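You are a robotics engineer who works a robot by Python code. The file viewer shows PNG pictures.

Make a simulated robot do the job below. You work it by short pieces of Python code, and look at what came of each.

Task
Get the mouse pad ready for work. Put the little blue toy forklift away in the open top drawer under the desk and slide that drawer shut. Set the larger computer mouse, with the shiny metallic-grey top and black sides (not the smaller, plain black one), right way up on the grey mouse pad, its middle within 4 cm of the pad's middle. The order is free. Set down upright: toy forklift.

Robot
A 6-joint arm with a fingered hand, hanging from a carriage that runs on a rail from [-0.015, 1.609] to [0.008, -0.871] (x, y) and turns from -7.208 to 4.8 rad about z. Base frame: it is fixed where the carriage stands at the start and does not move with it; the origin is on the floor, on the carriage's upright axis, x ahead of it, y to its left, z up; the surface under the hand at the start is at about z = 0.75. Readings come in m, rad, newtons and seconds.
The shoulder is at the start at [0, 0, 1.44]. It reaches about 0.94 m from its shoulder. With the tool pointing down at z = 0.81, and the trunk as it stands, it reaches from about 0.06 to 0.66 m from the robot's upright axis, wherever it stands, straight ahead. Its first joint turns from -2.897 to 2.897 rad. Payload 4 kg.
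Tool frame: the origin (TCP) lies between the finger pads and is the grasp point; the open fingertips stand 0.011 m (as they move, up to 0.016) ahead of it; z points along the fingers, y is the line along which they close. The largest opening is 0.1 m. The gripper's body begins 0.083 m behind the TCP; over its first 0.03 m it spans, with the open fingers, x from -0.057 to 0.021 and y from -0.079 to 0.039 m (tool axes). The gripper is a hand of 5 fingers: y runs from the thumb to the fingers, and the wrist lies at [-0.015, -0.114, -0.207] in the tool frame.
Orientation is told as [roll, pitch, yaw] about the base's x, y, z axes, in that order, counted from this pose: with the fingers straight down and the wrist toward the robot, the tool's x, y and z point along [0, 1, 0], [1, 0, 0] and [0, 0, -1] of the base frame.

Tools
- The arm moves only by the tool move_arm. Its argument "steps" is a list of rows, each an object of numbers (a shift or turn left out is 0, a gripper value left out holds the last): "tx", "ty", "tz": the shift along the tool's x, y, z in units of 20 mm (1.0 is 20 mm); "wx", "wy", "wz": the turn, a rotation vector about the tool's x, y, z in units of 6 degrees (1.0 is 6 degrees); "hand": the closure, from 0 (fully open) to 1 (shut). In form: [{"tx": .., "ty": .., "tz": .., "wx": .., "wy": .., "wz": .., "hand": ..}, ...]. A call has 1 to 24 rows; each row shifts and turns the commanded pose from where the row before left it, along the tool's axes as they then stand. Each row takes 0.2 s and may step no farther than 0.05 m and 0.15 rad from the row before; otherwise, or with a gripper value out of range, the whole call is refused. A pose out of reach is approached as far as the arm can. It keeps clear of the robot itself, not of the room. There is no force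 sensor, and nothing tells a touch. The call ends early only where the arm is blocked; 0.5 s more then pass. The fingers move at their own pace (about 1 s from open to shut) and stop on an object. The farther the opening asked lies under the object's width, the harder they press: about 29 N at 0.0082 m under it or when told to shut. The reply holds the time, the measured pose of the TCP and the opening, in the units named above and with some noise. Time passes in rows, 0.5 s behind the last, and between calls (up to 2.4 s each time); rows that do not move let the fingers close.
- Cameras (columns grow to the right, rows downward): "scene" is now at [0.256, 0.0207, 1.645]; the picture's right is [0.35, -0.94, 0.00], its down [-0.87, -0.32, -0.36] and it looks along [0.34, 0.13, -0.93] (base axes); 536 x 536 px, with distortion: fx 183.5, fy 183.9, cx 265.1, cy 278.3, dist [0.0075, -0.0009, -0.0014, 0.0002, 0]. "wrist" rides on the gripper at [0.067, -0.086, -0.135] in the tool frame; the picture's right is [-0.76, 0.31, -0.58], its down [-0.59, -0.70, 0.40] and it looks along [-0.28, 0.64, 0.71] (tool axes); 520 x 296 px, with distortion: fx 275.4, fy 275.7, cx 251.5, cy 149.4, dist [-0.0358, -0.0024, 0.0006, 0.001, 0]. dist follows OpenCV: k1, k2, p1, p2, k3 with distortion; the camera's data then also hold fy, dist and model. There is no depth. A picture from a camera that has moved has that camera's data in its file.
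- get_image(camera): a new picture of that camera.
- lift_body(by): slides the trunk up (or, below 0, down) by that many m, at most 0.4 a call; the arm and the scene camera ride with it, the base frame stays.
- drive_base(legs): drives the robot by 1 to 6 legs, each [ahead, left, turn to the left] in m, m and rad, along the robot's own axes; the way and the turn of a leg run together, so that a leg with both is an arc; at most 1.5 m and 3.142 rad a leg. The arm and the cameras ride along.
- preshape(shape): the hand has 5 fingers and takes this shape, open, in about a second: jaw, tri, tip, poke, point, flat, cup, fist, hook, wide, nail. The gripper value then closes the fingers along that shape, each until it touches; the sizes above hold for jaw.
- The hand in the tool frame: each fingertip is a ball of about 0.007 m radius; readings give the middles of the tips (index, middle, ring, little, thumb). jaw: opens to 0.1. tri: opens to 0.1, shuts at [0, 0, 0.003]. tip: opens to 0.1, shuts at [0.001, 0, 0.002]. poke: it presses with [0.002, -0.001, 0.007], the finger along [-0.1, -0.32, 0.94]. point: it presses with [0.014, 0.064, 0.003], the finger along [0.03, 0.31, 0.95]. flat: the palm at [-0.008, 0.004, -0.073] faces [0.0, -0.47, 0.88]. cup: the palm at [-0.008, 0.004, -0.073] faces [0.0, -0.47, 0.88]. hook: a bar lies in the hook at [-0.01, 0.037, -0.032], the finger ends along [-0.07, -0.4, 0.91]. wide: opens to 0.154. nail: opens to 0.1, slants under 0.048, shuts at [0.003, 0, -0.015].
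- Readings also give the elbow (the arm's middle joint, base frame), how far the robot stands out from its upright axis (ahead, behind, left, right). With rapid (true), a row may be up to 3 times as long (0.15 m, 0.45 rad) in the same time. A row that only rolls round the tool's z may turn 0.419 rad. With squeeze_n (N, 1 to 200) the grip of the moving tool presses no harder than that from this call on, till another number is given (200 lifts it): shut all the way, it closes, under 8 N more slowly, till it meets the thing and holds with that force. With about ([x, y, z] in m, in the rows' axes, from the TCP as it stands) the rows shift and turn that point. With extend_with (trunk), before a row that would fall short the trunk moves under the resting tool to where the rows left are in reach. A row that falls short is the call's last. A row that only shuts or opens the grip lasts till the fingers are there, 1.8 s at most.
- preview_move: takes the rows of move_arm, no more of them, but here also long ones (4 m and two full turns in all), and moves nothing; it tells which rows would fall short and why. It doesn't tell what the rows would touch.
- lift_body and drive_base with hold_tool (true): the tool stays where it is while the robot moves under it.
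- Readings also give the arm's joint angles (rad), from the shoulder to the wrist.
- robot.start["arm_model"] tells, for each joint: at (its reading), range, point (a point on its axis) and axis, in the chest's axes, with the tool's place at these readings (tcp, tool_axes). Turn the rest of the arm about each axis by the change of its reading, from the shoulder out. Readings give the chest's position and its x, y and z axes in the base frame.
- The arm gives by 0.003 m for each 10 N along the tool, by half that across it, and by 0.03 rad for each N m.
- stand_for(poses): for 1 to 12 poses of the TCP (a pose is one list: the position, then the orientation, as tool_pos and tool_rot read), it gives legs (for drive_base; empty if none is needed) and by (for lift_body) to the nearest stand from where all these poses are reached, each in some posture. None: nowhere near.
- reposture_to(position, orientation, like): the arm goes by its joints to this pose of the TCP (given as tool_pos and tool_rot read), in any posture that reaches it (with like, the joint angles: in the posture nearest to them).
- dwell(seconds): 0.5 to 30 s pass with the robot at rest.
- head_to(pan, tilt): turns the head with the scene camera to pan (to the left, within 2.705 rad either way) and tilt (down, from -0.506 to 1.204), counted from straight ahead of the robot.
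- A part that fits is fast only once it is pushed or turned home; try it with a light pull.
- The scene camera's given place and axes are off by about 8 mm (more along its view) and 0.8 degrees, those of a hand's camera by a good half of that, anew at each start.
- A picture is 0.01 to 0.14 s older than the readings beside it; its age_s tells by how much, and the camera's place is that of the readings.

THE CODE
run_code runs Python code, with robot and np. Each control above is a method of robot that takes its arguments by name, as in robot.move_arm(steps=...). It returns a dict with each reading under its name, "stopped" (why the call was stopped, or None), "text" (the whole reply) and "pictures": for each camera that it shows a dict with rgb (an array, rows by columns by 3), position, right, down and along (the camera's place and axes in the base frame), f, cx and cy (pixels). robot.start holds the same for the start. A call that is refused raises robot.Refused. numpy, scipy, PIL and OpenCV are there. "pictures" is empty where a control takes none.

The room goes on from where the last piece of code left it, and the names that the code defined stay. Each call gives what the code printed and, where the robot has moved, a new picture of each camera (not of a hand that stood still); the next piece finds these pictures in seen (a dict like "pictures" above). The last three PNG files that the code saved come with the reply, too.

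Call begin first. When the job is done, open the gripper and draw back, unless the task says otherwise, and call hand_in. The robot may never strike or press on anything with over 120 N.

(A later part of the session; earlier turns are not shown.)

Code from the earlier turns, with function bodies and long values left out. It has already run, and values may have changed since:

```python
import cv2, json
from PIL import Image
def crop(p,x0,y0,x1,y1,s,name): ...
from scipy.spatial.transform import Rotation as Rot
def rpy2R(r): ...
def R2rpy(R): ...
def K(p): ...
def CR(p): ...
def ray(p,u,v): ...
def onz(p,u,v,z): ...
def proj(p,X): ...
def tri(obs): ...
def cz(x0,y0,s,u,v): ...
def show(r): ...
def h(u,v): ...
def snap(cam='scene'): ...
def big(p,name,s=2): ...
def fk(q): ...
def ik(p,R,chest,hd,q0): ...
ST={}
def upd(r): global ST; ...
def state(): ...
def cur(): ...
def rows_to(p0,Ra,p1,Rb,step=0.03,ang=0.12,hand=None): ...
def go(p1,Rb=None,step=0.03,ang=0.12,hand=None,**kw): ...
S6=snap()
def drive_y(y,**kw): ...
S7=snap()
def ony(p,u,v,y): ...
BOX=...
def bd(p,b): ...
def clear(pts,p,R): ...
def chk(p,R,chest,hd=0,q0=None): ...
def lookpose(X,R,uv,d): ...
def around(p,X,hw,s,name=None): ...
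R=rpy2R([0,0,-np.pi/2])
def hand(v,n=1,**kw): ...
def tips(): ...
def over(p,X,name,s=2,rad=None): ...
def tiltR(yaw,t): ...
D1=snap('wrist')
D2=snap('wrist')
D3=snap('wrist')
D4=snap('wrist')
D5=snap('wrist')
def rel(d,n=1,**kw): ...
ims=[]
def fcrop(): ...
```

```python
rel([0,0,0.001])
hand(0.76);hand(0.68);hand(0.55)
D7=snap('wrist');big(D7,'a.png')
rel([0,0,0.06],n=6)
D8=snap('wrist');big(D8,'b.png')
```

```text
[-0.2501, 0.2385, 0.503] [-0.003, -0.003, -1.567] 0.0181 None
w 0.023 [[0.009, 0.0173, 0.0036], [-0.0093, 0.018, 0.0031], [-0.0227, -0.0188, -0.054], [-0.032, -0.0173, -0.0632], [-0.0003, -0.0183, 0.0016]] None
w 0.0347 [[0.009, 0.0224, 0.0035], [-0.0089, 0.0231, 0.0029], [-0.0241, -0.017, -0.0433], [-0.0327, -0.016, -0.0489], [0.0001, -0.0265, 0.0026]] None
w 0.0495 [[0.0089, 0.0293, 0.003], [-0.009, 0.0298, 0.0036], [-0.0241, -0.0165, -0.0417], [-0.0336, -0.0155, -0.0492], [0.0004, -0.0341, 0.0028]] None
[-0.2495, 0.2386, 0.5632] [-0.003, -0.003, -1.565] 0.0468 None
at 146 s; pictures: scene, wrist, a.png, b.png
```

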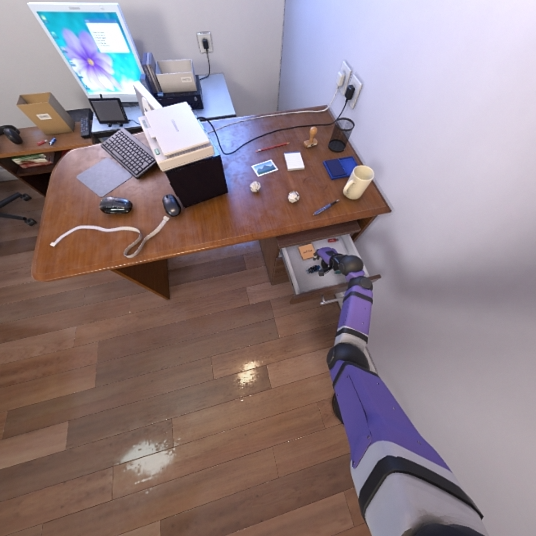

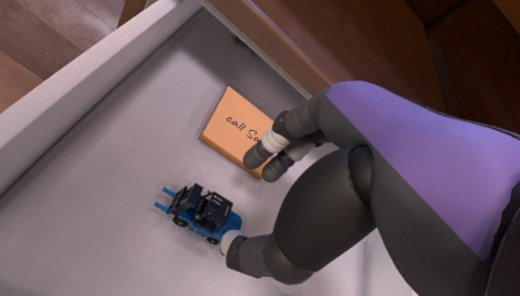

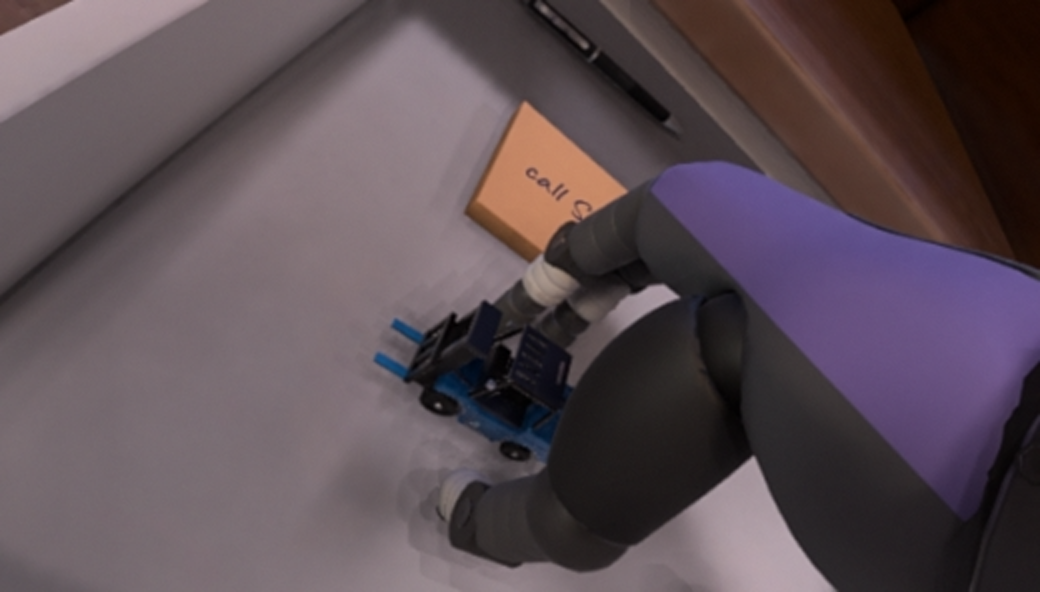

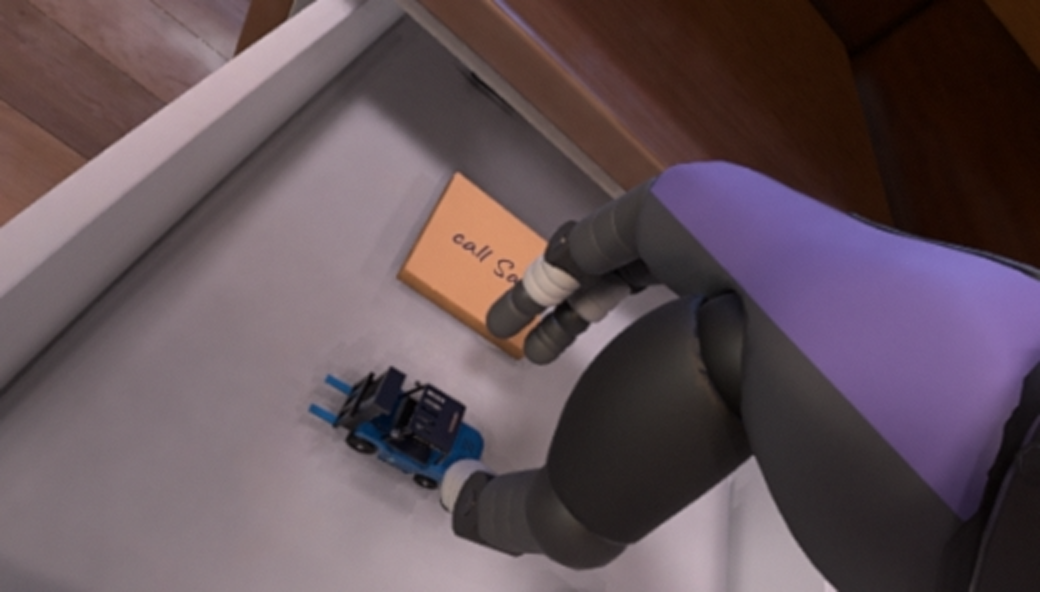

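```python
go([-0.22,0.27,0.66],R)
D9=snap('wrist');big(D9,'a.png')
def pitchR(a): return R@Rot.from_rotvec([-a,0,0]).as_matrix()
RP=pitchR(np.radians(55));print(RP)
BOX['front']=([-0.49,0.355,0.46],[-0.08,0.42,0.575])
TIP=np.array([0.014,0.064,0.003])
for by,cz_ in((0.9,1.15),(0.9,1.05),(1.0,1.05)):
    q=[1.7,0.2,0,1.4,0,0.3,0];print(by,cz_)
    for y in(0.5,0.38,0.25,0.12):
        q=chk(np.array([-0.13,y,0.525])-RP@TIP,RP,[-0.008,by,cz_],hd=-0.9,q0=q)
```

```text
at [-0.222  0.27   0.66 ] err [-0.002  0.     0.   ] rot err [-0.001  -0.001  -0.0072] w 0.0469 q [1.372, 0.326, 0.0, 1.566, -1.124, -1.126, 0.49] elbow [-0.1079, 0.6463, 0.8119]
[[ 1.      0.      0.    ]
 [ 0.     -0.5736 -0.8192]
 [ 0.      0.8192 -0.5736]]
0.9 1.15
[-0.144   0.5392  0.4743] q [ 1.91  0.14  0.    0.32 -1.35  0.3  -1.07] e 0.023 {'printer': 0.656, 'lamp': 0.957, 'desk': 0.452, 'wall': 0.324, 'mug': 0.545, 'front': 0.163, 'cab': 0.458}
[-0.144   0.4192  0.4743] q [ 1.38  0.26  0.    0.36 -0.88  0.65 -0.69] e 0.026 {'printer': 0.551, 'lamp': 0.851, 'desk': 0.344, 'wall': 0.322, 'mug': 0.446, 'front': 0.043, 'cab': 0.338}
[-0.144   0.2892  0.4743] q [ 1.06  0.47  0.    0.25 -0.39  0.69 -0.31] e 0.052 {'printer': 0.445, 'lamp': 0.74, 'desk': 0.238, 'wall': 0.331, 'mug': 0.351, 'front': -0.05, 'cab': 0.208}
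[-0.144   0.1592  0.4743] q [ 0.93  0.63  0.    0.22 -0.15  0.49 -0.14] e 0.11 {'printer': 0.353, 'lamp': 0.637, 'desk': 0.16, 'wall': 0.331, 'mug': 0.28, 'front': -0.047, 'cab': 0.078}
0.9 1.05
[-0.144   0.5392  0.4743] q [ 1.94 -0.16  0.    1.15 -1.34  0.19 -0.56] e 0.0 {'printer': 0.656, 'lamp': 0.957, 'desk': 0.452, 'wall': 0.323, 'mug': 0.545, 'front': 0.163, 'cab': 0.458}
[-0.144   0.4192  0.4743] q [ 1.42 -0.    0.    1.07 -0.83  0.39 -0.37] e 0.0 {'printer': 0.551, 'lamp': 0.851, 'desk': 0.344, 'wall': 0.32, 'mug': 0.446, 'front': 0.043, 'cab': 0.338}
[-0.144   0.2892  0.4743] q [ 1.16  0.4   0.    0.5  -0.62  0.61 -0.37] e 0.0 {'printer': 0.445, 'lamp': 0.74, 'desk': 0.238, 'wall': 0.315, 'mug': 0.351, 'front': -0.05, 'cab': 0.208}
[-0.144   0.1592  0.4743] q [ 0.96  0.69  0.    0.23 -0.25  0.55 -0.17] e 0.05 {'printer': 0.353, 'lamp': 0.637, 'desk': 0.162, 'wall': 0.331, 'mug': 0.28, 'front': -0.05, 'cab': 0.078}
1.0 1.05
[-0.144   0.5392  0.4743] q [ 1.49 -0.04  0.    1.1  -0.9   0.37 -0.39] e 0.0 {'printer': 0.656, 'lamp': 0.957, 'desk': 0.452, 'wall': 0.32, 'mug': 0.545, 'front': 0.163, 'cab': 0.458}
[-0.144   0.4192  0.4743] q [ 1.2   0.26  0.    0.73 -0.63  0.52 -0.32] e 0.0 {'printer': 0.551, 'lamp': 0.851, 'desk': 0.344, 'wall': 0.319, 'mug': 0.446, 'front': 0.043, 'cab': 0.338}
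[-0.144   0.2892  0.4743] q [ 1.    0.65  0.    0.23 -0.33  0.6  -0.22] e 0.035 {'printer': 0.445, 'lamp': 0.74, 'desk': 0.238, 'wall': 0.331, 'mug': 0.351, 'front': -0.05, 'cab': 0.208}
[-0.144   0.1592  0.4743] q [ 0.89  0.8   0.    0.22 -0.12  0.38 -0.09] e 0.112 {'printer': 0.353, 'lamp': 0.637, 'desk': 0.162, 'wall': 0.331, 'mug': 0.28, 'front': -0.05, 'cab': 0.078}
at 147 s; pictures: scene, wrist, a.png
```

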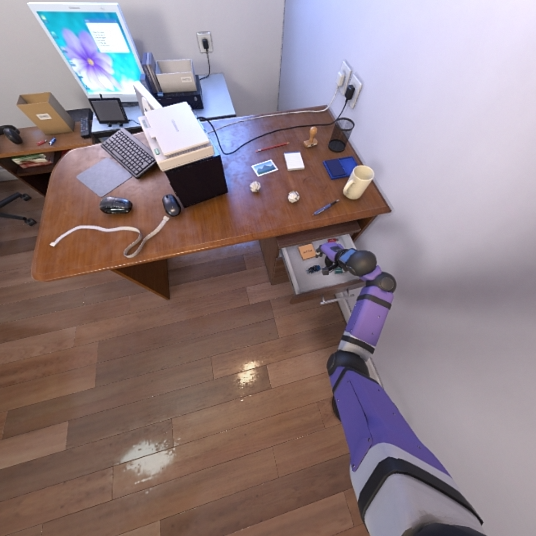

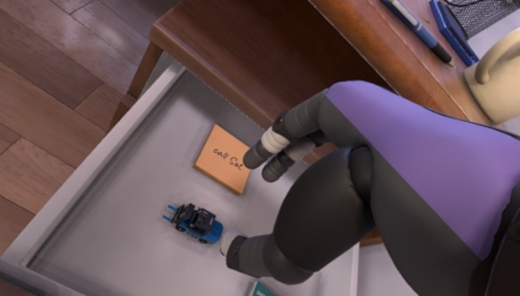

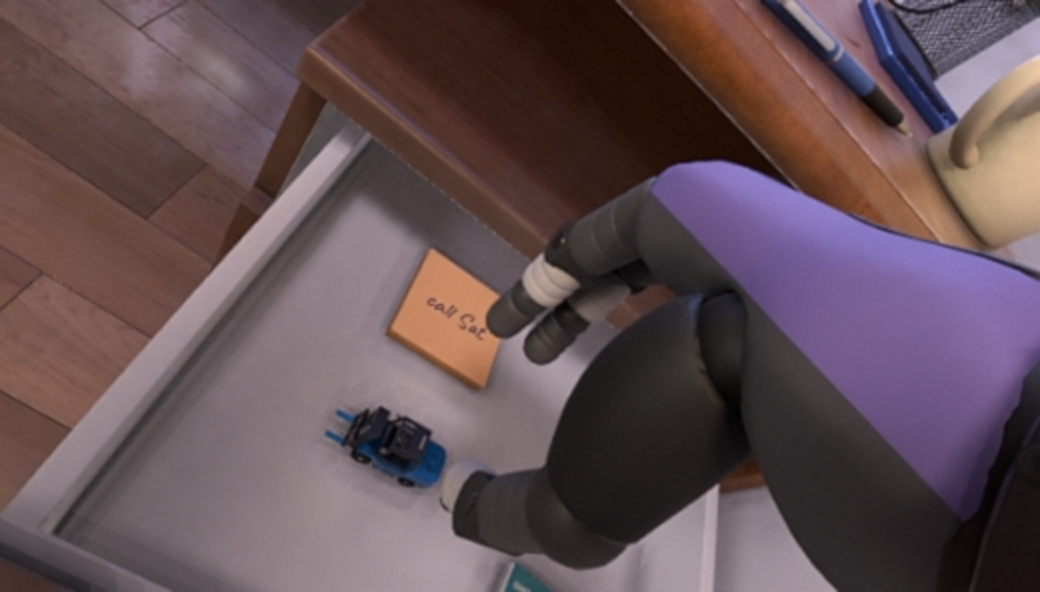

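```python
for a in (45,55):
  RP=pitchR(np.radians(a))
  for by,cz_ in((0.76,1.03),(0.82,1.0)):
    q=[1.7,0.2,0,1.4,0,0.3,0];print(a,by,cz_)
    for y in(0.45,0.38,0.25,0.11):
        p=np.array([-0.13,y,0.525])-RP@TIP
        q,e,pts=ik(p,RP,np.array([-0.008,by,cz_]),-0.9,q);print(y,q.round(2),round(e,3),pts[3],pts[4])
```

```text
45 0.76 1.03
0.45 [ 2.3  -0.4   0.    1.67 -1.47 -0.19 -0.32] 0.039 [0.1024 0.7537 0.6737] [-0.1249  0.7666  0.5645]
0.38 [ 2.06 -0.3   0.    1.56 -1.36 -0.08 -0.31] 0.0 [0.0654 0.7735 0.6645] [-0.1572  0.7325  0.5526]
0.25 [ 1.43 -0.14  0.    1.47 -0.75  0.04 -0.17] 0.0 [0.0018 0.7703 0.6572] [-0.1595  0.6015  0.5611]
0.11 [ 1.14  0.19  0.    1.1  -0.47  0.11 -0.13] 0.0 [-0.0564  0.6647  0.6726] [-0.1601  0.4602  0.5669]
45 0.82 1.0
0.45 [ 2.13 -0.34  0.    1.7  -1.43 -0.11 -0.2 ] 0.0 [0.0781 0.83   0.6372] [-0.1572  0.8026  0.5497]
0.38 [ 1.71 -0.28  0.    1.68 -1.03 -0.05 -0.15] 0.0 [0.0489 0.8531 0.6328] [-0.1584  0.7324  0.5542]
0.25 [ 1.28 -0.04  0.    1.47 -0.6  -0.03 -0.08] 0.0 [-0.0209  0.8013  0.6276] [-0.1588  0.6022  0.5563]
0.11 [ 1.07  0.33  0.    0.99 -0.4   0.09 -0.09] 0.0 [-0.0689  0.6756  0.6615] [-0.1596  0.4607  0.5649]
55 0.76 1.03
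0.45 [ 2.27 -0.35  0.    1.46 -1.47 -0.01 -0.46] 0.046 [0.0838 0.7575 0.6684] [-0.1237  0.7631  0.5248]
0.38 [ 2.06 -0.21  0.    1.27 -1.43  0.12 -0.51] 0.0 [0.0331 0.7673 0.6593] [-0.1634  0.7321  0.5047]
0.25 [ 1.45 -0.06  0.    1.21 -0.84  0.33 -0.31] 0.0 [-0.0175  0.7504  0.6572] [-0.1667  0.599   0.5209]
0.11 [ 1.15  0.3   0.    0.76 -0.55  0.48 -0.26] 0.0 [-0.0754  0.6317  0.6863] [-0.1682  0.4548  0.5319]
55 0.82 1.0
0.45 [ 2.12 -0.27  0.    1.45 -1.47  0.08 -0.39] 0.001 [0.0554 0.8278 0.6325] [-0.1599  0.8013  0.5032]
0.38 [ 1.72 -0.22  0.    1.45 -1.09  0.2  -0.3 ] 0.0 [0.0304 0.8418 0.6296] [-0.1635  0.7313  0.5115]
0.25 [ 1.28  0.01  0.    1.25 -0.64  0.28 -0.18] 0.0 [-0.0324  0.7854  0.6294] [-0.163   0.6     0.5183]
0.11 [ 1.08  0.45  0.    0.64 -0.46  0.48 -0.21] 0.0 [-0.0856  0.6413  0.6818] [-0.1665  0.4549  0.5321]
at 147 s; pictures: none, as the robot has not moved
```

```python
RP=pitchR(np.radians(50))
go([-0.14,0.36,0.66],R)
drive_y(0.84);show(ST)
p=np.array([-0.125,0.445,0.525])-RP@TIP;print(p)
print(robot.preview_move(steps=rows_to(*cur(),p+[0,0,0.15],RP))['text'])
go(p+[0,0,0.15],RP)
r=upd(robot.preshape(shape='point'));print(r['fingertips'],r['gripper_width']);print(tips())
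E1=snap('wrist');big(E1,'a.png')
```

```text
at [-0.1402  0.3599  0.6596] err [-0.0002 -0.0001 -0.0004] rot err [-0.005   0.001   0.0028] w 0.0469 q [1.384, 0.065, 0.0, 1.963, -1.426, -1.159, 0.803] elbow [-0.0478, 0.7143, 0.7842]
{'stopped': None, 'time': 149.8, 'tool_pos': [-0.1399, 0.4402, 0.6601], 'tool_rot': [0.001, -0.003, -1.568], 'gripper_width': 0.0469, 'joint angles': [1.384, 0.066, 0.0, 1.96, -1.429, -1.159, 0.806], 'elbow': [-0.0499, 0.7953, 0.7841], 'robot x, y, heading': [-0.0088, 0.8386, -0.907], 'chest position': [-0.0088, 0.8398, 1.1527]}
[-0.139   0.4884  0.4779]
every row is in reach
fingertips at the last pose, as now bent (base frame): [[-0.131, 0.468, 0.648], [-0.149, 0.467, 0.648], [-0.164, 0.531, 0.641], [-0.173, 0.536, 0.647], [-0.14, 0.506, 0.602]]
at [-0.1383  0.4887  0.6269] err [ 0.0007  0.0003 -0.001 ] rot err [-0.0044  0.0064 -0.0019] w 0.0469 q [1.95, -0.304, 0.0, 1.578, -1.278, 0.037, -0.291] elbow [0.0634, 0.8627, 0.7883]
[[0.0148, 0.0664, -0.0058], [-0.0104, -0.0173, -0.0411], [-0.0246, -0.0227, -0.0466], [-0.0356, -0.0174, -0.0453], [0.0189, 0.032, -0.0249]] 0.0
[[-0.1234  0.4508  0.6817]
 [-0.1486  0.5317  0.6404]
 [-0.1628  0.5395  0.6399]
 [-0.1738  0.5351  0.6432]
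 [-0.1192  0.4876  0.6676]]
at 153 s; pictures: scene, wrist, a.png
```

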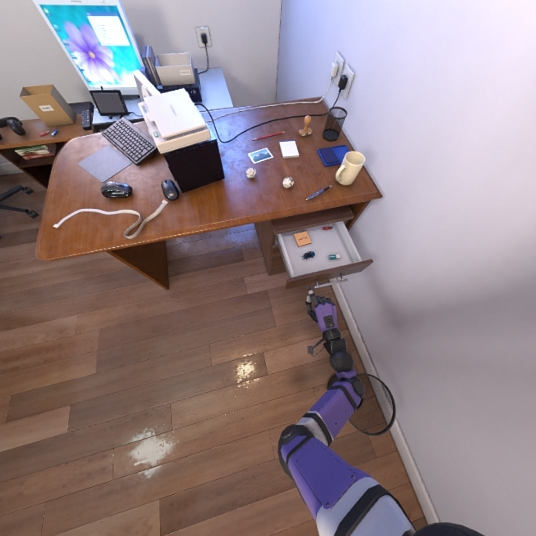

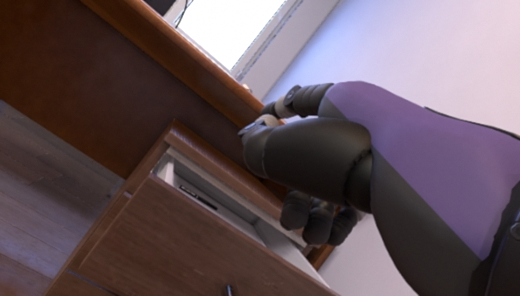

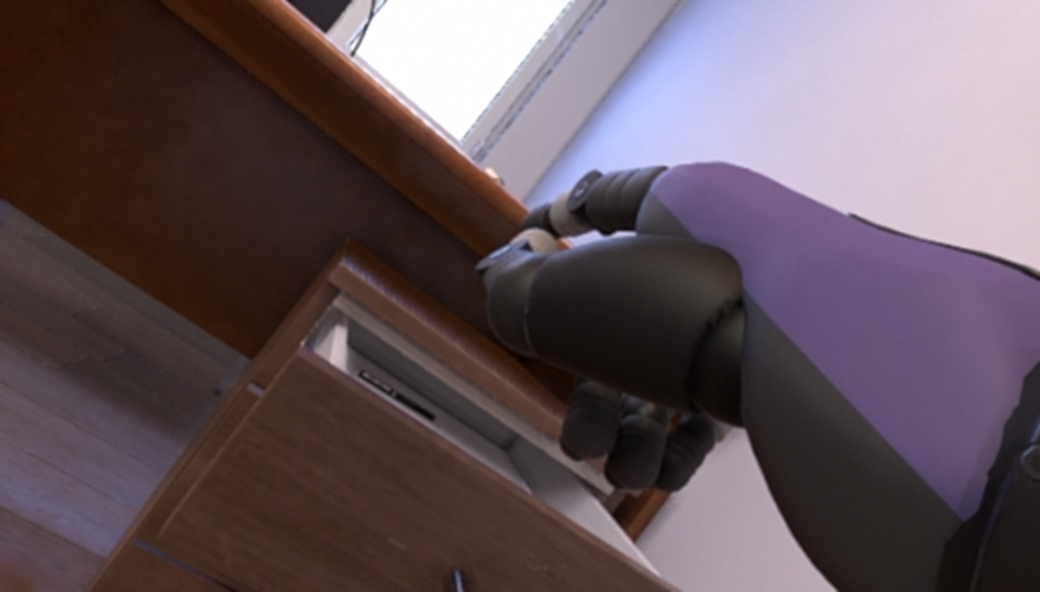

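```python
upd(robot.lift_body(by=-0.152));show(ST);print(tips())
E2=snap('wrist');big(E2,'a.png')
print('front TL',tri([(D1,*h(31,449)),(E1,*h(300,355))]))
print('cab corner',tri([(D1,*h(350,106)),(D4,*h(397,10)),(E1,*h(327,280))]))
print('front BL',ony(E1,*h(158,536),0.371))
S11=snap();around(S11,[-0.2,0.35,0.52],80,6,'b.png')
```

```text
{'stopped': None, 'time': 155.8, 'tool_pos': [-0.1388, 0.489, 0.4746], 'tool_rot': [-0.01, -0.873, -1.566], 'gripper_width': 0.0, 'joint angles': [1.95, -0.305, 0.0, 1.585, -1.279, 0.031, -0.284], 'elbow': [0.0665, 0.8615, 0.6359], 'robot x, y, heading': [-0.0088, 0.839, -0.907], 'chest position': [-0.0083, 0.8422, 1.0006]}
[[-0.125   0.4512  0.5243]
 [-0.1486  0.5361  0.4896]
 [-0.1608  0.5423  0.4897]
 [-0.172   0.5444  0.4948]
 [-0.1213  0.4885  0.5138]]
front TL (array([-0.0885,  0.3716,  0.5756]), [array([0.1, 0.1]), array([-0.1, -0.1])])
cab corner (array([-0.0842,  0.1278,  0.5803]), [array([-0.9, -0.4]), array([-0.3, -2.3]), array([0.7, 1.2])])
front BL [-0.0873  0.371   0.4631]
b.png 240 182 6
at 156 s; pictures: scene, wrist, a.png, b.png
```

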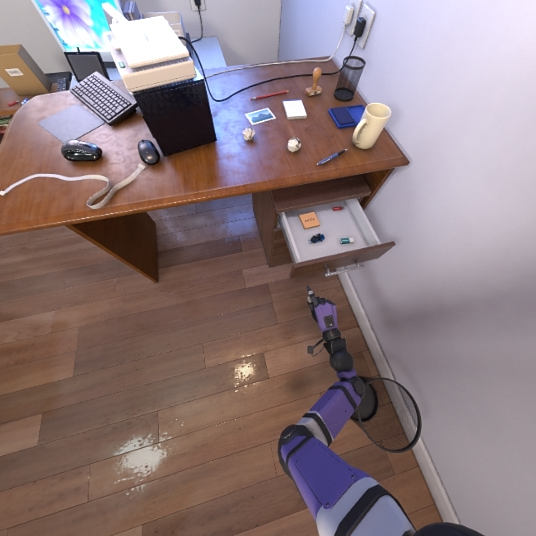

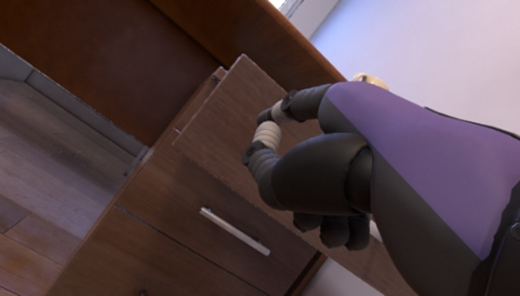

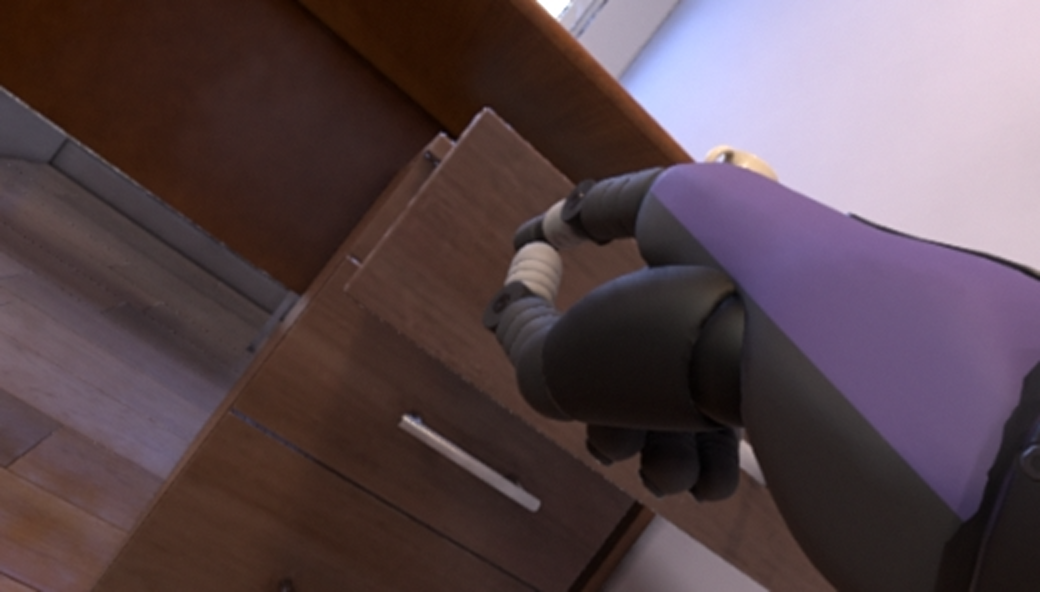

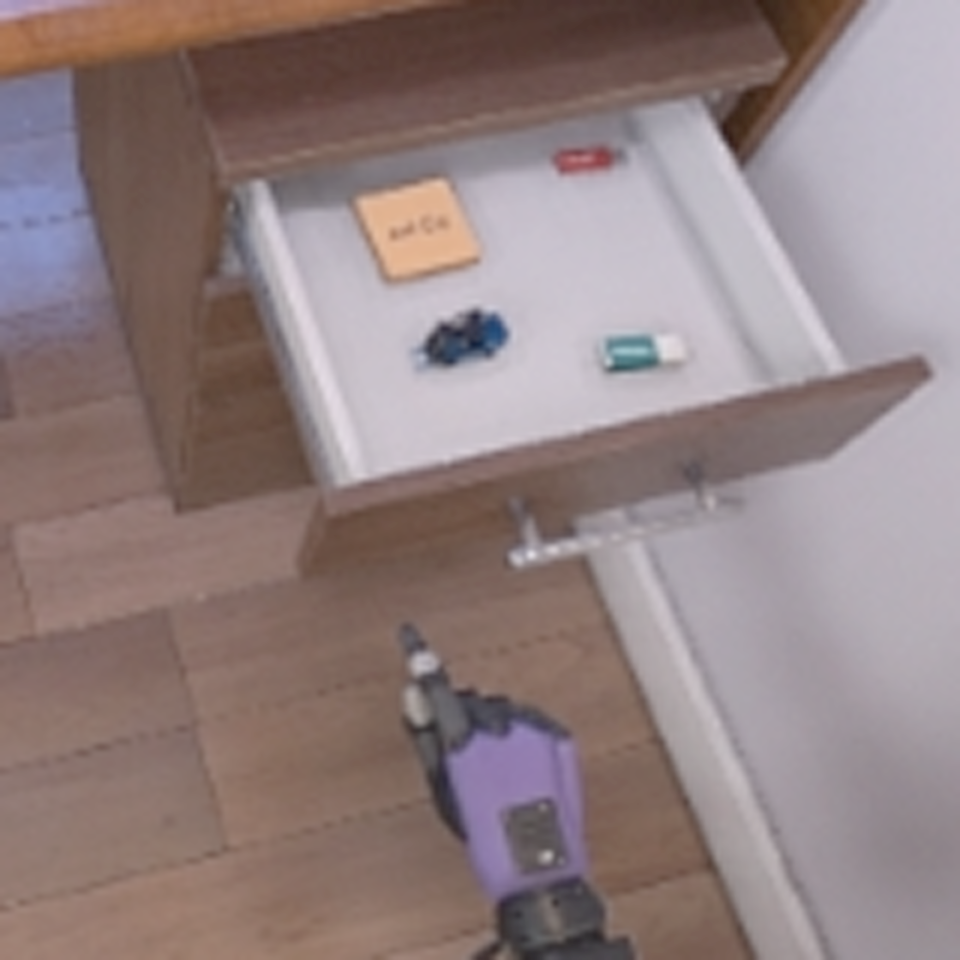

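```python
rel([-0.005,-0.06,0],n=4)
rel([0.0005,-0.04,0],n=10);print(tips()[0],ST['fingertips'][0])
rel([0.001,-0.09,0],n=15);print(tips()[0],ST['fingertips'][0])
E3=snap('wrist');big(E3,'a.png')
S12=snap();around(S12,[-0.2,0.3,0.52],80,6,'b.png')
```

```text
[-0.1452, 0.4302, 0.475] [-0.01, -0.873, -1.566] 0.0 None
[-0.1435, 0.3897, 0.4745] [-0.006, -0.877, -1.568] 0.0 None
[-0.1288  0.3524  0.5253] [0.0146, 0.0629, -0.0039]
[-0.1417, 0.2998, 0.4732] [-0.004, -0.878, -1.568] 0.0 None
[-0.1276  0.2627  0.5233] [0.014, 0.0623, -0.0035]
b.png 236 171 6
at 163 s; pictures: scene, wrist, a.png, b.png
```

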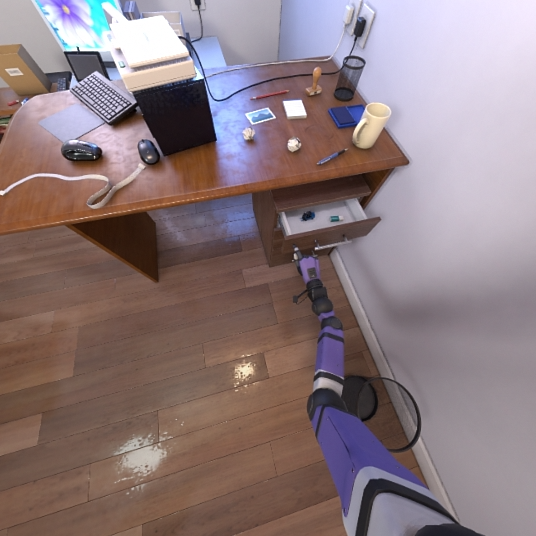

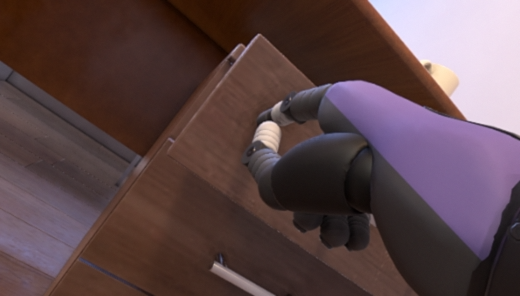

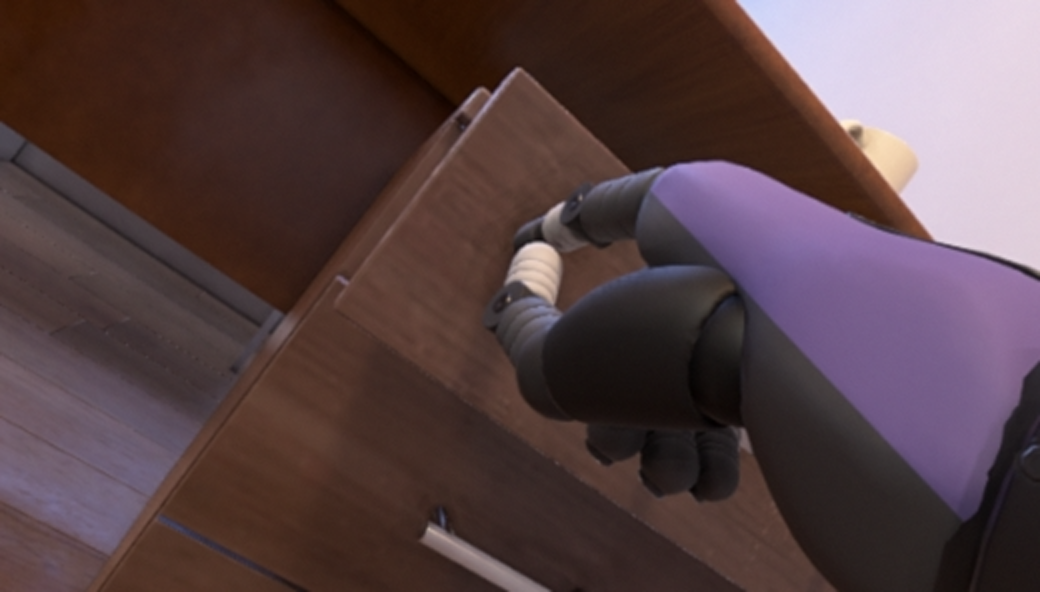

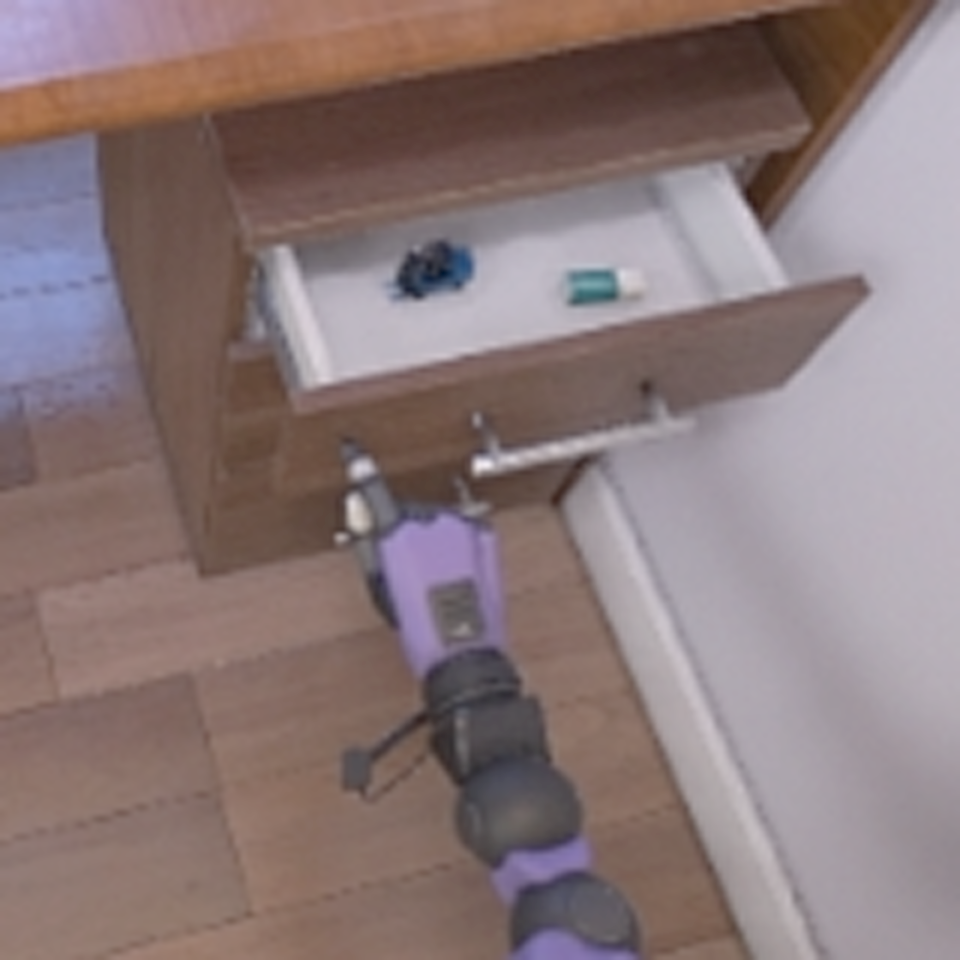

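```python
rel([0.001,-0.11,0],n=20);print(tips()[0],ST['fingertips'][0],ST['joint angles'])
E4=snap('wrist');big(E4,'a.png')
S13=snap();around(S13,[-0.2,0.16,0.52],55,8,'b.png')
```

```text
[-0.1408, 0.1911, 0.4746] [-0.004, -0.877, -1.57] 0.0932 None
[-0.1278  0.1549  0.5243] [0.013, 0.0614, -0.004] [1.073, 0.319, 0.0, 0.916, -0.419, 0.26, -0.136]
b.png 250 170 8
at 168 s; pictures: scene, wrist, a.png, b.png
```

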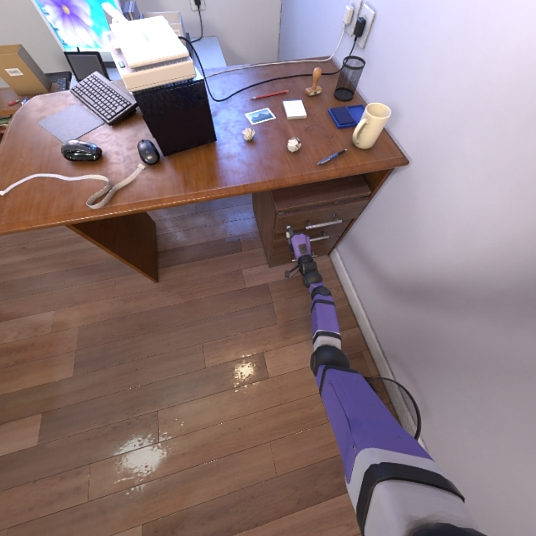

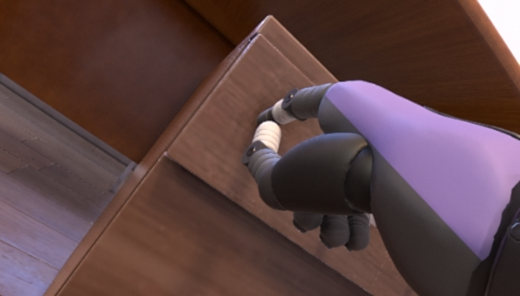

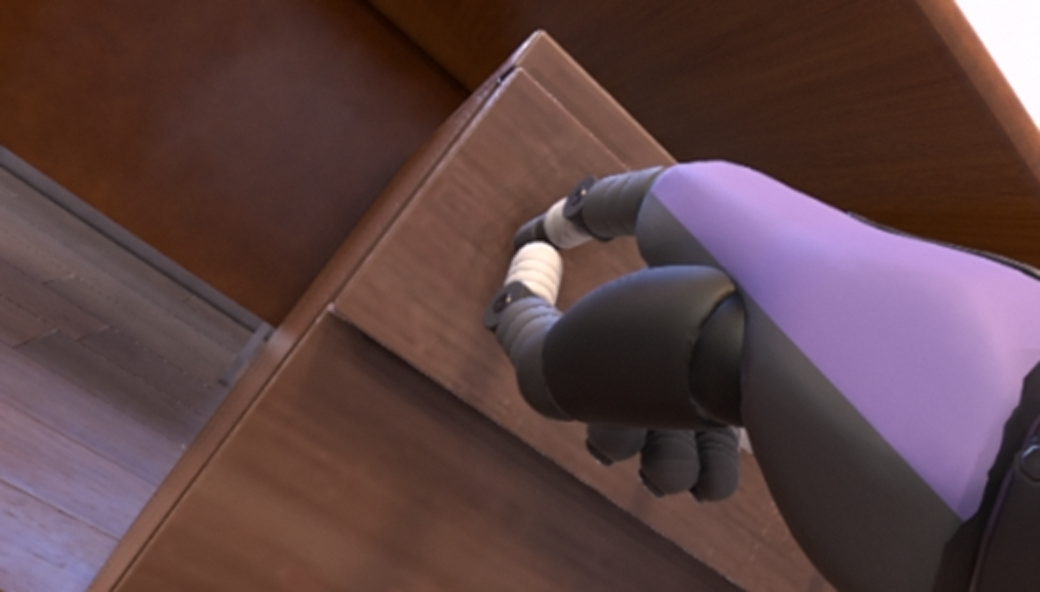

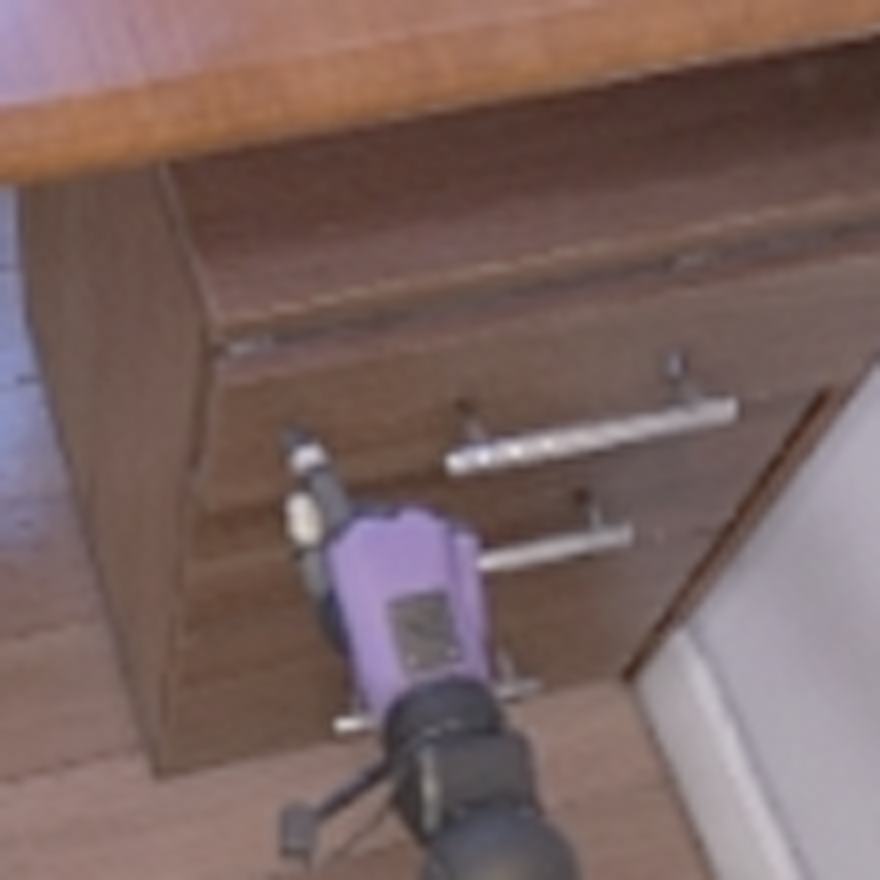

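```python
ims=[]
def dcrop():
    w=snap('wrist');im=cv2.resize(w['rgb'][0:180,140:320],None,fx=3,fy=3,interpolation=cv2.INTER_CUBIC)
    im=(255*(im/255.)**0.7).astype(np.uint8);cv2.putText(im,str(ST['tool_pos'][1]),(5,20),0,0.7,(255,0,0),2);ims.append(im);return w
rel([0,-0.014,0],n=4);dcrop();print(tips()[0],ST['fingertips'][0])
for i in range(3):
    rel([0,-0.004,0],n=2);E5=dcrop();print(tips()[0],ST['fingertips'][0],ST['joint angles'])
Image.fromarray(np.vstack([np.hstack(ims[:2]),np.hstack(ims[2:])])).save('a.png')
S13=snap();around(S13,[-0.2,0.16,0.52],55,8,'b.png')
```

```text
[-0.1397, 0.1746, 0.472] [-0.004, -0.871, -1.569] 0.0932 None
[-0.1266  0.1381  0.5215] [0.013, 0.0614, -0.004]
[-0.14, 0.1729, 0.4737] [-0.004, -0.873, -1.568] 0.0 None
[-0.1267  0.1368  0.5228] [0.0132, 0.0609, -0.0039] [1.056, 0.384, 0.0, 0.815, -0.405, 0.293, -0.147]
[-0.1399, 0.171, 0.473] [-0.002, -0.879, -1.571] 0.0928 None
[-0.125   0.1348  0.5234] [0.0149, 0.0619, -0.0043] [1.056, 0.4, 0.0, 0.78, -0.41, 0.316, -0.154]
[-0.1399, 0.1705, 0.4732] [0.0, -0.893, -1.569] 0.0928 None
[-0.1257  0.135   0.5226] [0.0141, 0.0607, -0.0033] [1.056, 0.414, 0.0, 0.752, -0.417, 0.342, -0.161]
b.png 250 169 8
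at 172 s; pictures: scene, wrist, a.png, b.png
```

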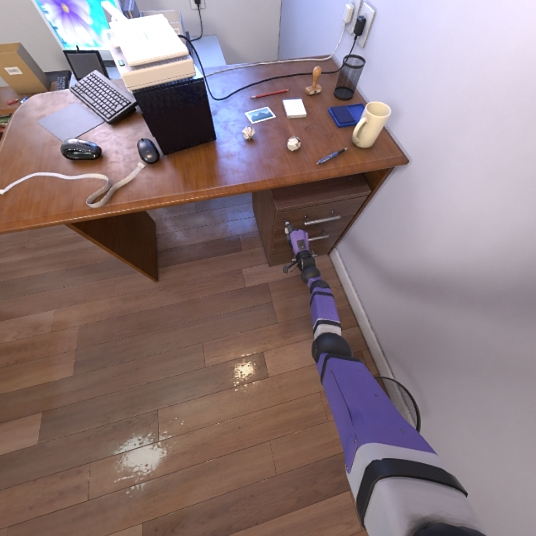

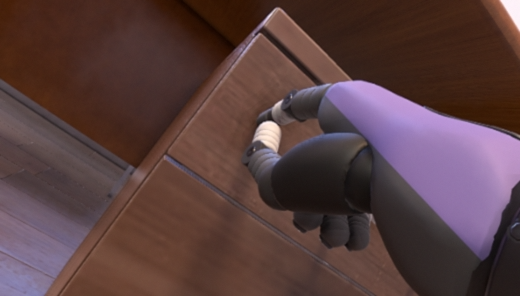

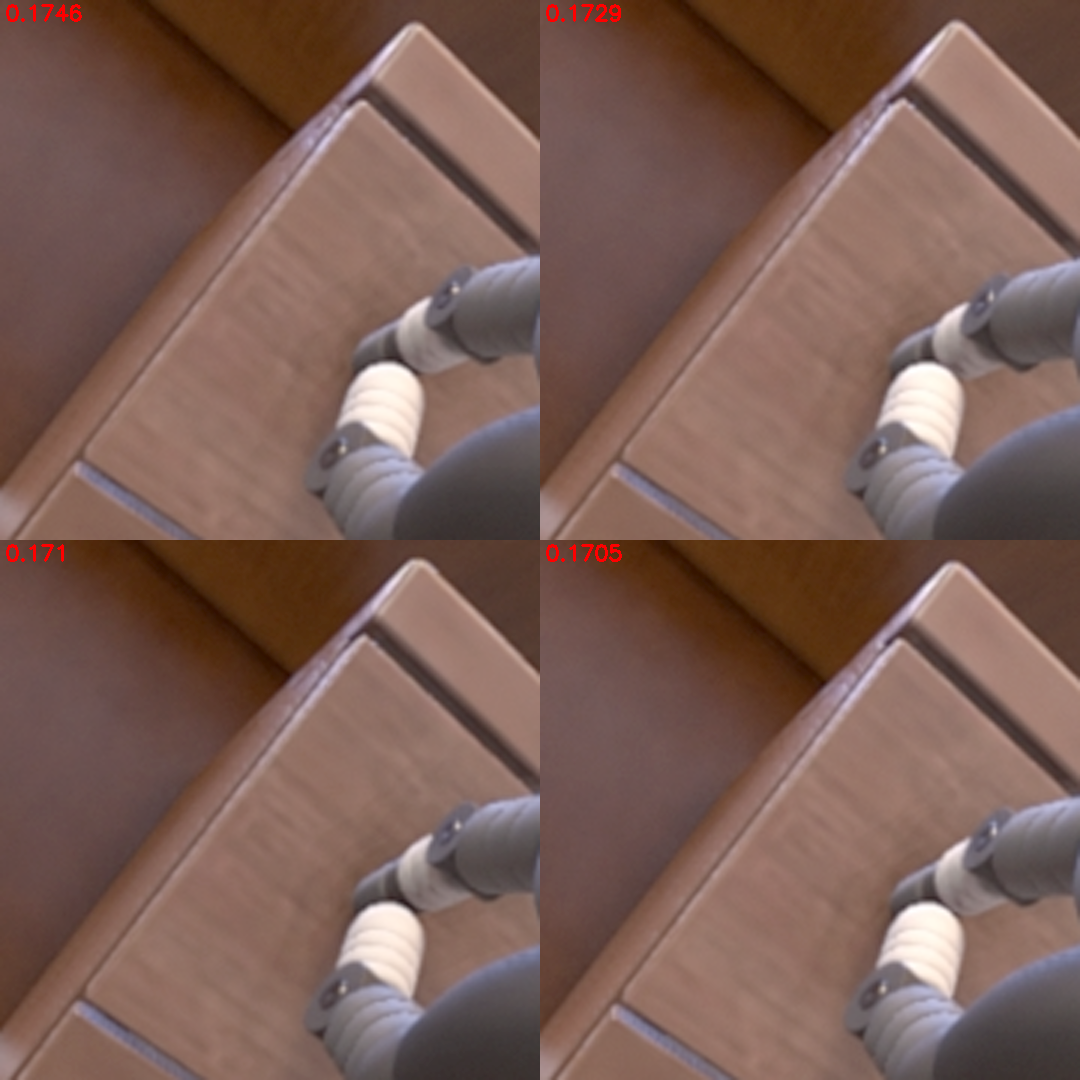

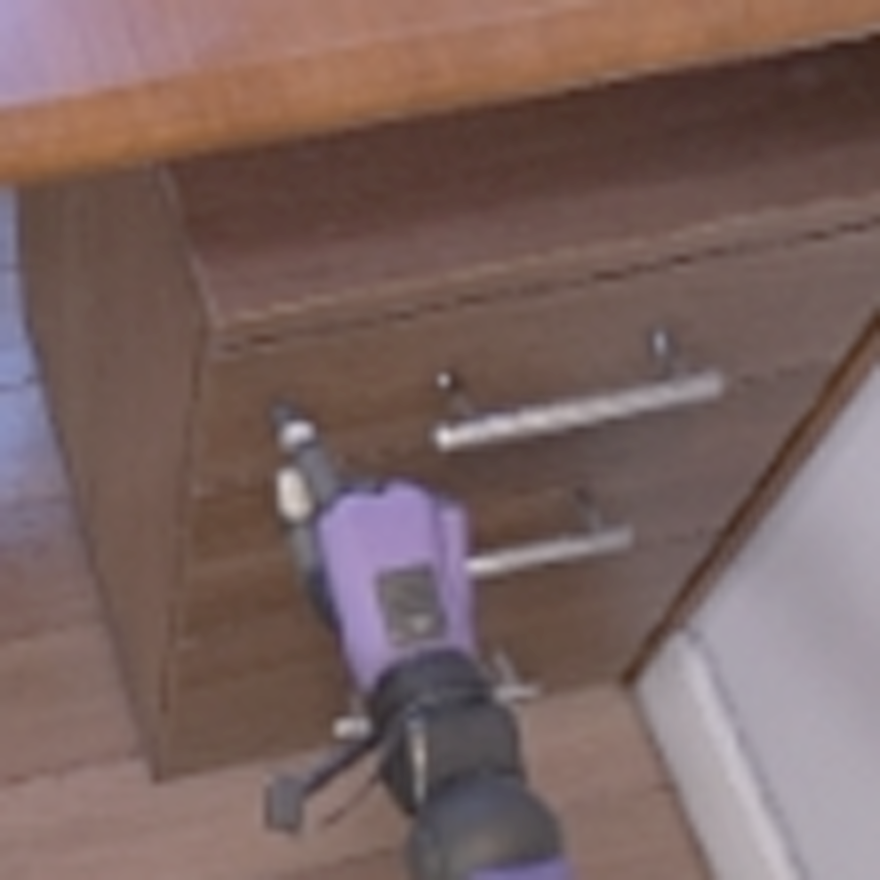

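```python
rel([0,0.06,0],n=5)
go([-0.06,0.25,0.49],RP)
upd(robot.dwell(seconds=1))
E6=snap('wrist');big(E6,'a.png')
S13=snap();around(S13,[-0.2,0.16,0.52],55,8,'b.png')
```

```text
[-0.1409, 0.2231, 0.4758] [-0.004, -0.872, -1.569] 0.0928 None
at [-0.0589  0.2493  0.4901] err [ 0.0011 -0.0007  0.0001] rot err [ 0.0037  0.0039 -0.0028] w 0.0928 q [0.89, 0.038, 0.0, 1.353, -0.223, 0.119, -0.042] elbow [-0.0206, 0.7918, 0.63]
b.png 251 170 8
at 176 s; pictures: scene, wrist, a.png, b.png
```

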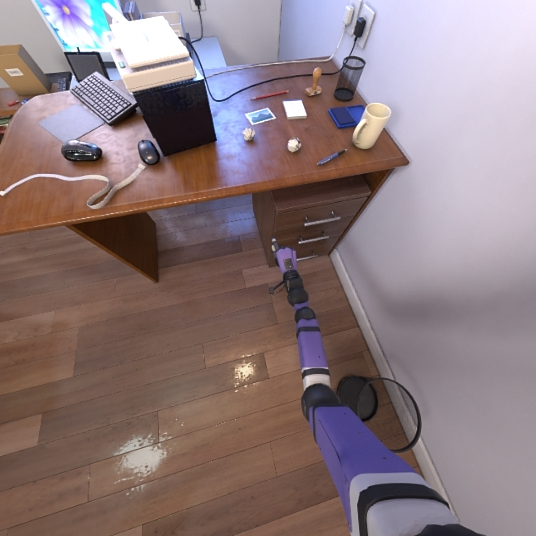

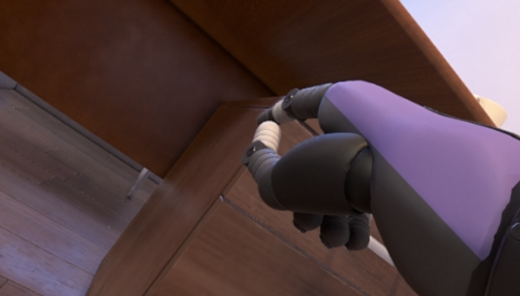

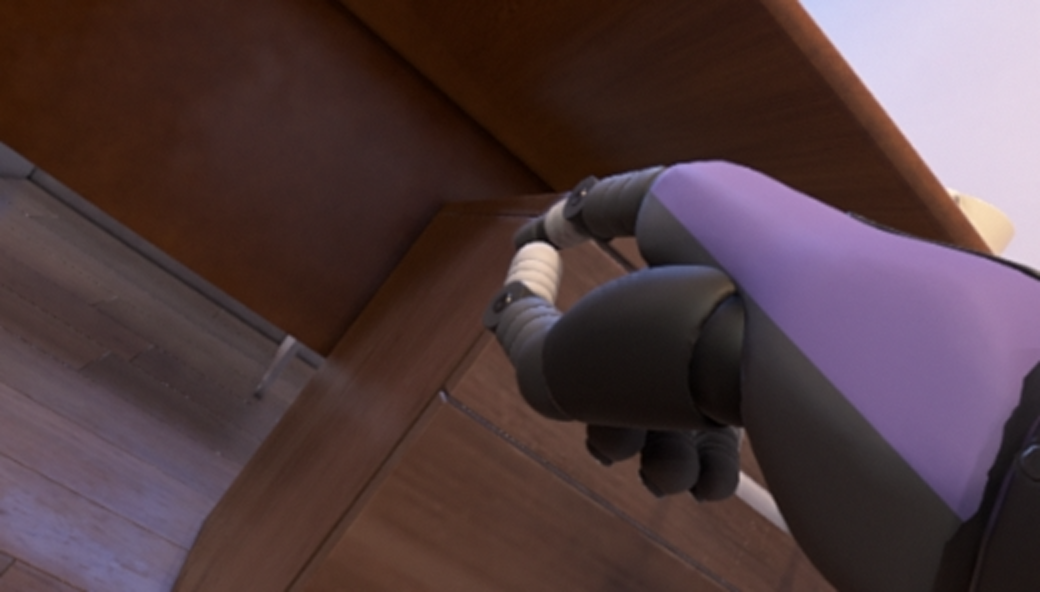

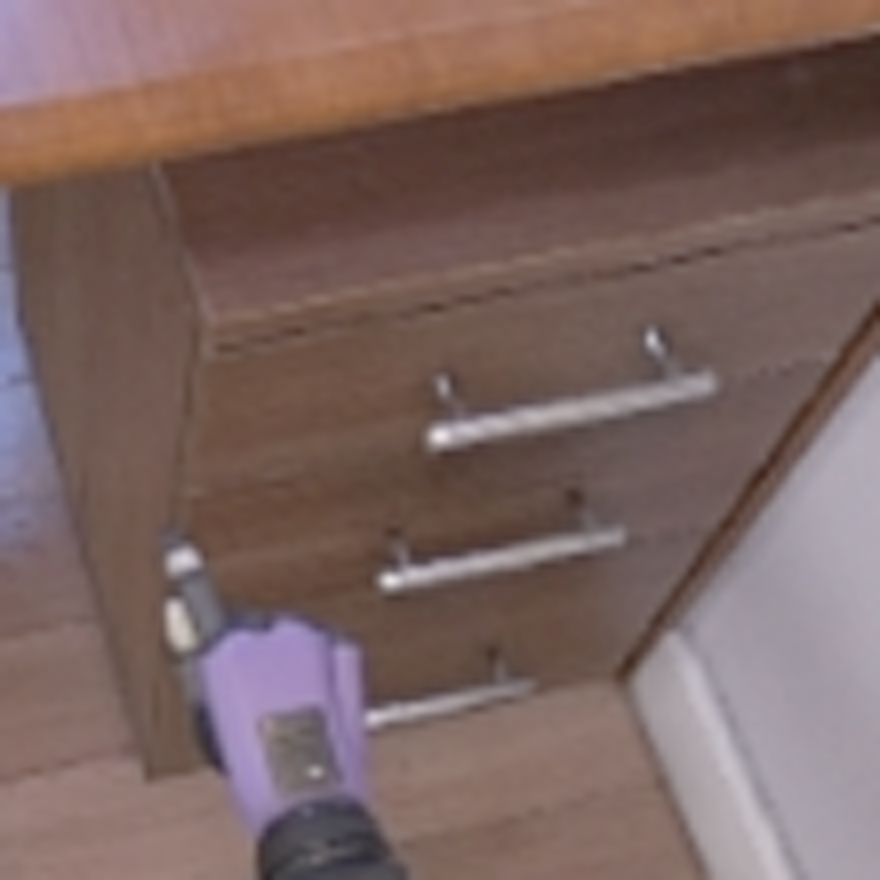

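```python
go([-0.05,0.38,0.49],RP)
upd(robot.lift_body(by=0.25));upd(robot.lift_body(by=0.24));show(ST)
r=upd(robot.preshape(shape='jaw'));print(r['gripper_width'])
go([0.0,0.36,0.92],R)
upd(robot.drive_base(legs=[[0,0,0.907]],hold_tool=True));show(ST)
upd(robot.head_to(pan=-0.6,tilt=1.2))
go([0.25,0.42,0.93],R)
go([0.42,0.62,0.94],rpy2R([0,0,-0.9]))
```

```text
at [-0.0514  0.3817  0.4874] err [-0.0014  0.0017 -0.0026] rot err [-0.0004 -0.0032 -0.0054] w 0.0928 q [1.037, -0.302, 0.0, 1.67, -0.372, 0.138, -0.068] elbow [0.0184, 0.9103, 0.6353]
{'stopped': None, 'time': 184.0, 'tool_pos': [-0.0516, 0.3819, 0.9764], 'tool_rot': [0.008, -0.87, -1.579], 'gripper_width': 0.0928, 'joint angles': [1.038, -0.304, 0.0, 1.677, -0.374, 0.131, -0.066], 'elbow': [0.0176, 0.9134, 1.1218], 'robot x, y, heading': [-0.0088, 0.839, -0.907], 'chest position': [-0.0071, 0.8429, 1.4884]}
0.0978
at [-0.0005  0.36    0.9199] err [-0.0005  0.     -0.0001] rot err [-0.001   0.003   0.0038] w 0.1 q [0.688, 0.0, 0.0, 1.717, -0.021, -1.07, -0.003] elbow [-0.0119, 0.8056, 1.1162]
{'stopped': None, 'time': 194.7, 'tool_pos': [-0.0014, 0.3606, 0.921], 'tool_rot': [0.0, -0.005, -1.568], 'gripper_width': 0.1, 'joint angles': [1.604, -0.002, 0.0, 1.717, -0.044, -1.063, 0.01], 'elbow': [-0.0097, 0.8044, 1.1183], 'robot x, y, heading': [-0.0096, 0.8442, 0.002], 'chest position': [-0.0071, 0.8429, 1.4885]}
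at [0.2486 0.4203 0.9313] err [-0.0014  0.0003  0.0013] rot err [-0.005   0.002   0.0028] w 0.1 q [0.73, 0.148, 0.0, 1.587, 1.031, -1.016, -0.234] elbow [0.0589, 0.7802, 1.1291]
at [0.4205 0.6157 0.9384] err [ 0.0005 -0.0043 -0.0016] rot err [ 0.0047 -0.0027 -0.005 ] w 0.1 q [0.236, 0.089, 0.0, 1.688, 0.888, -1.072, -0.26] elbow [0.0588, 0.8268, 1.1226]
at 201 s; pictures: scene, wrist
```

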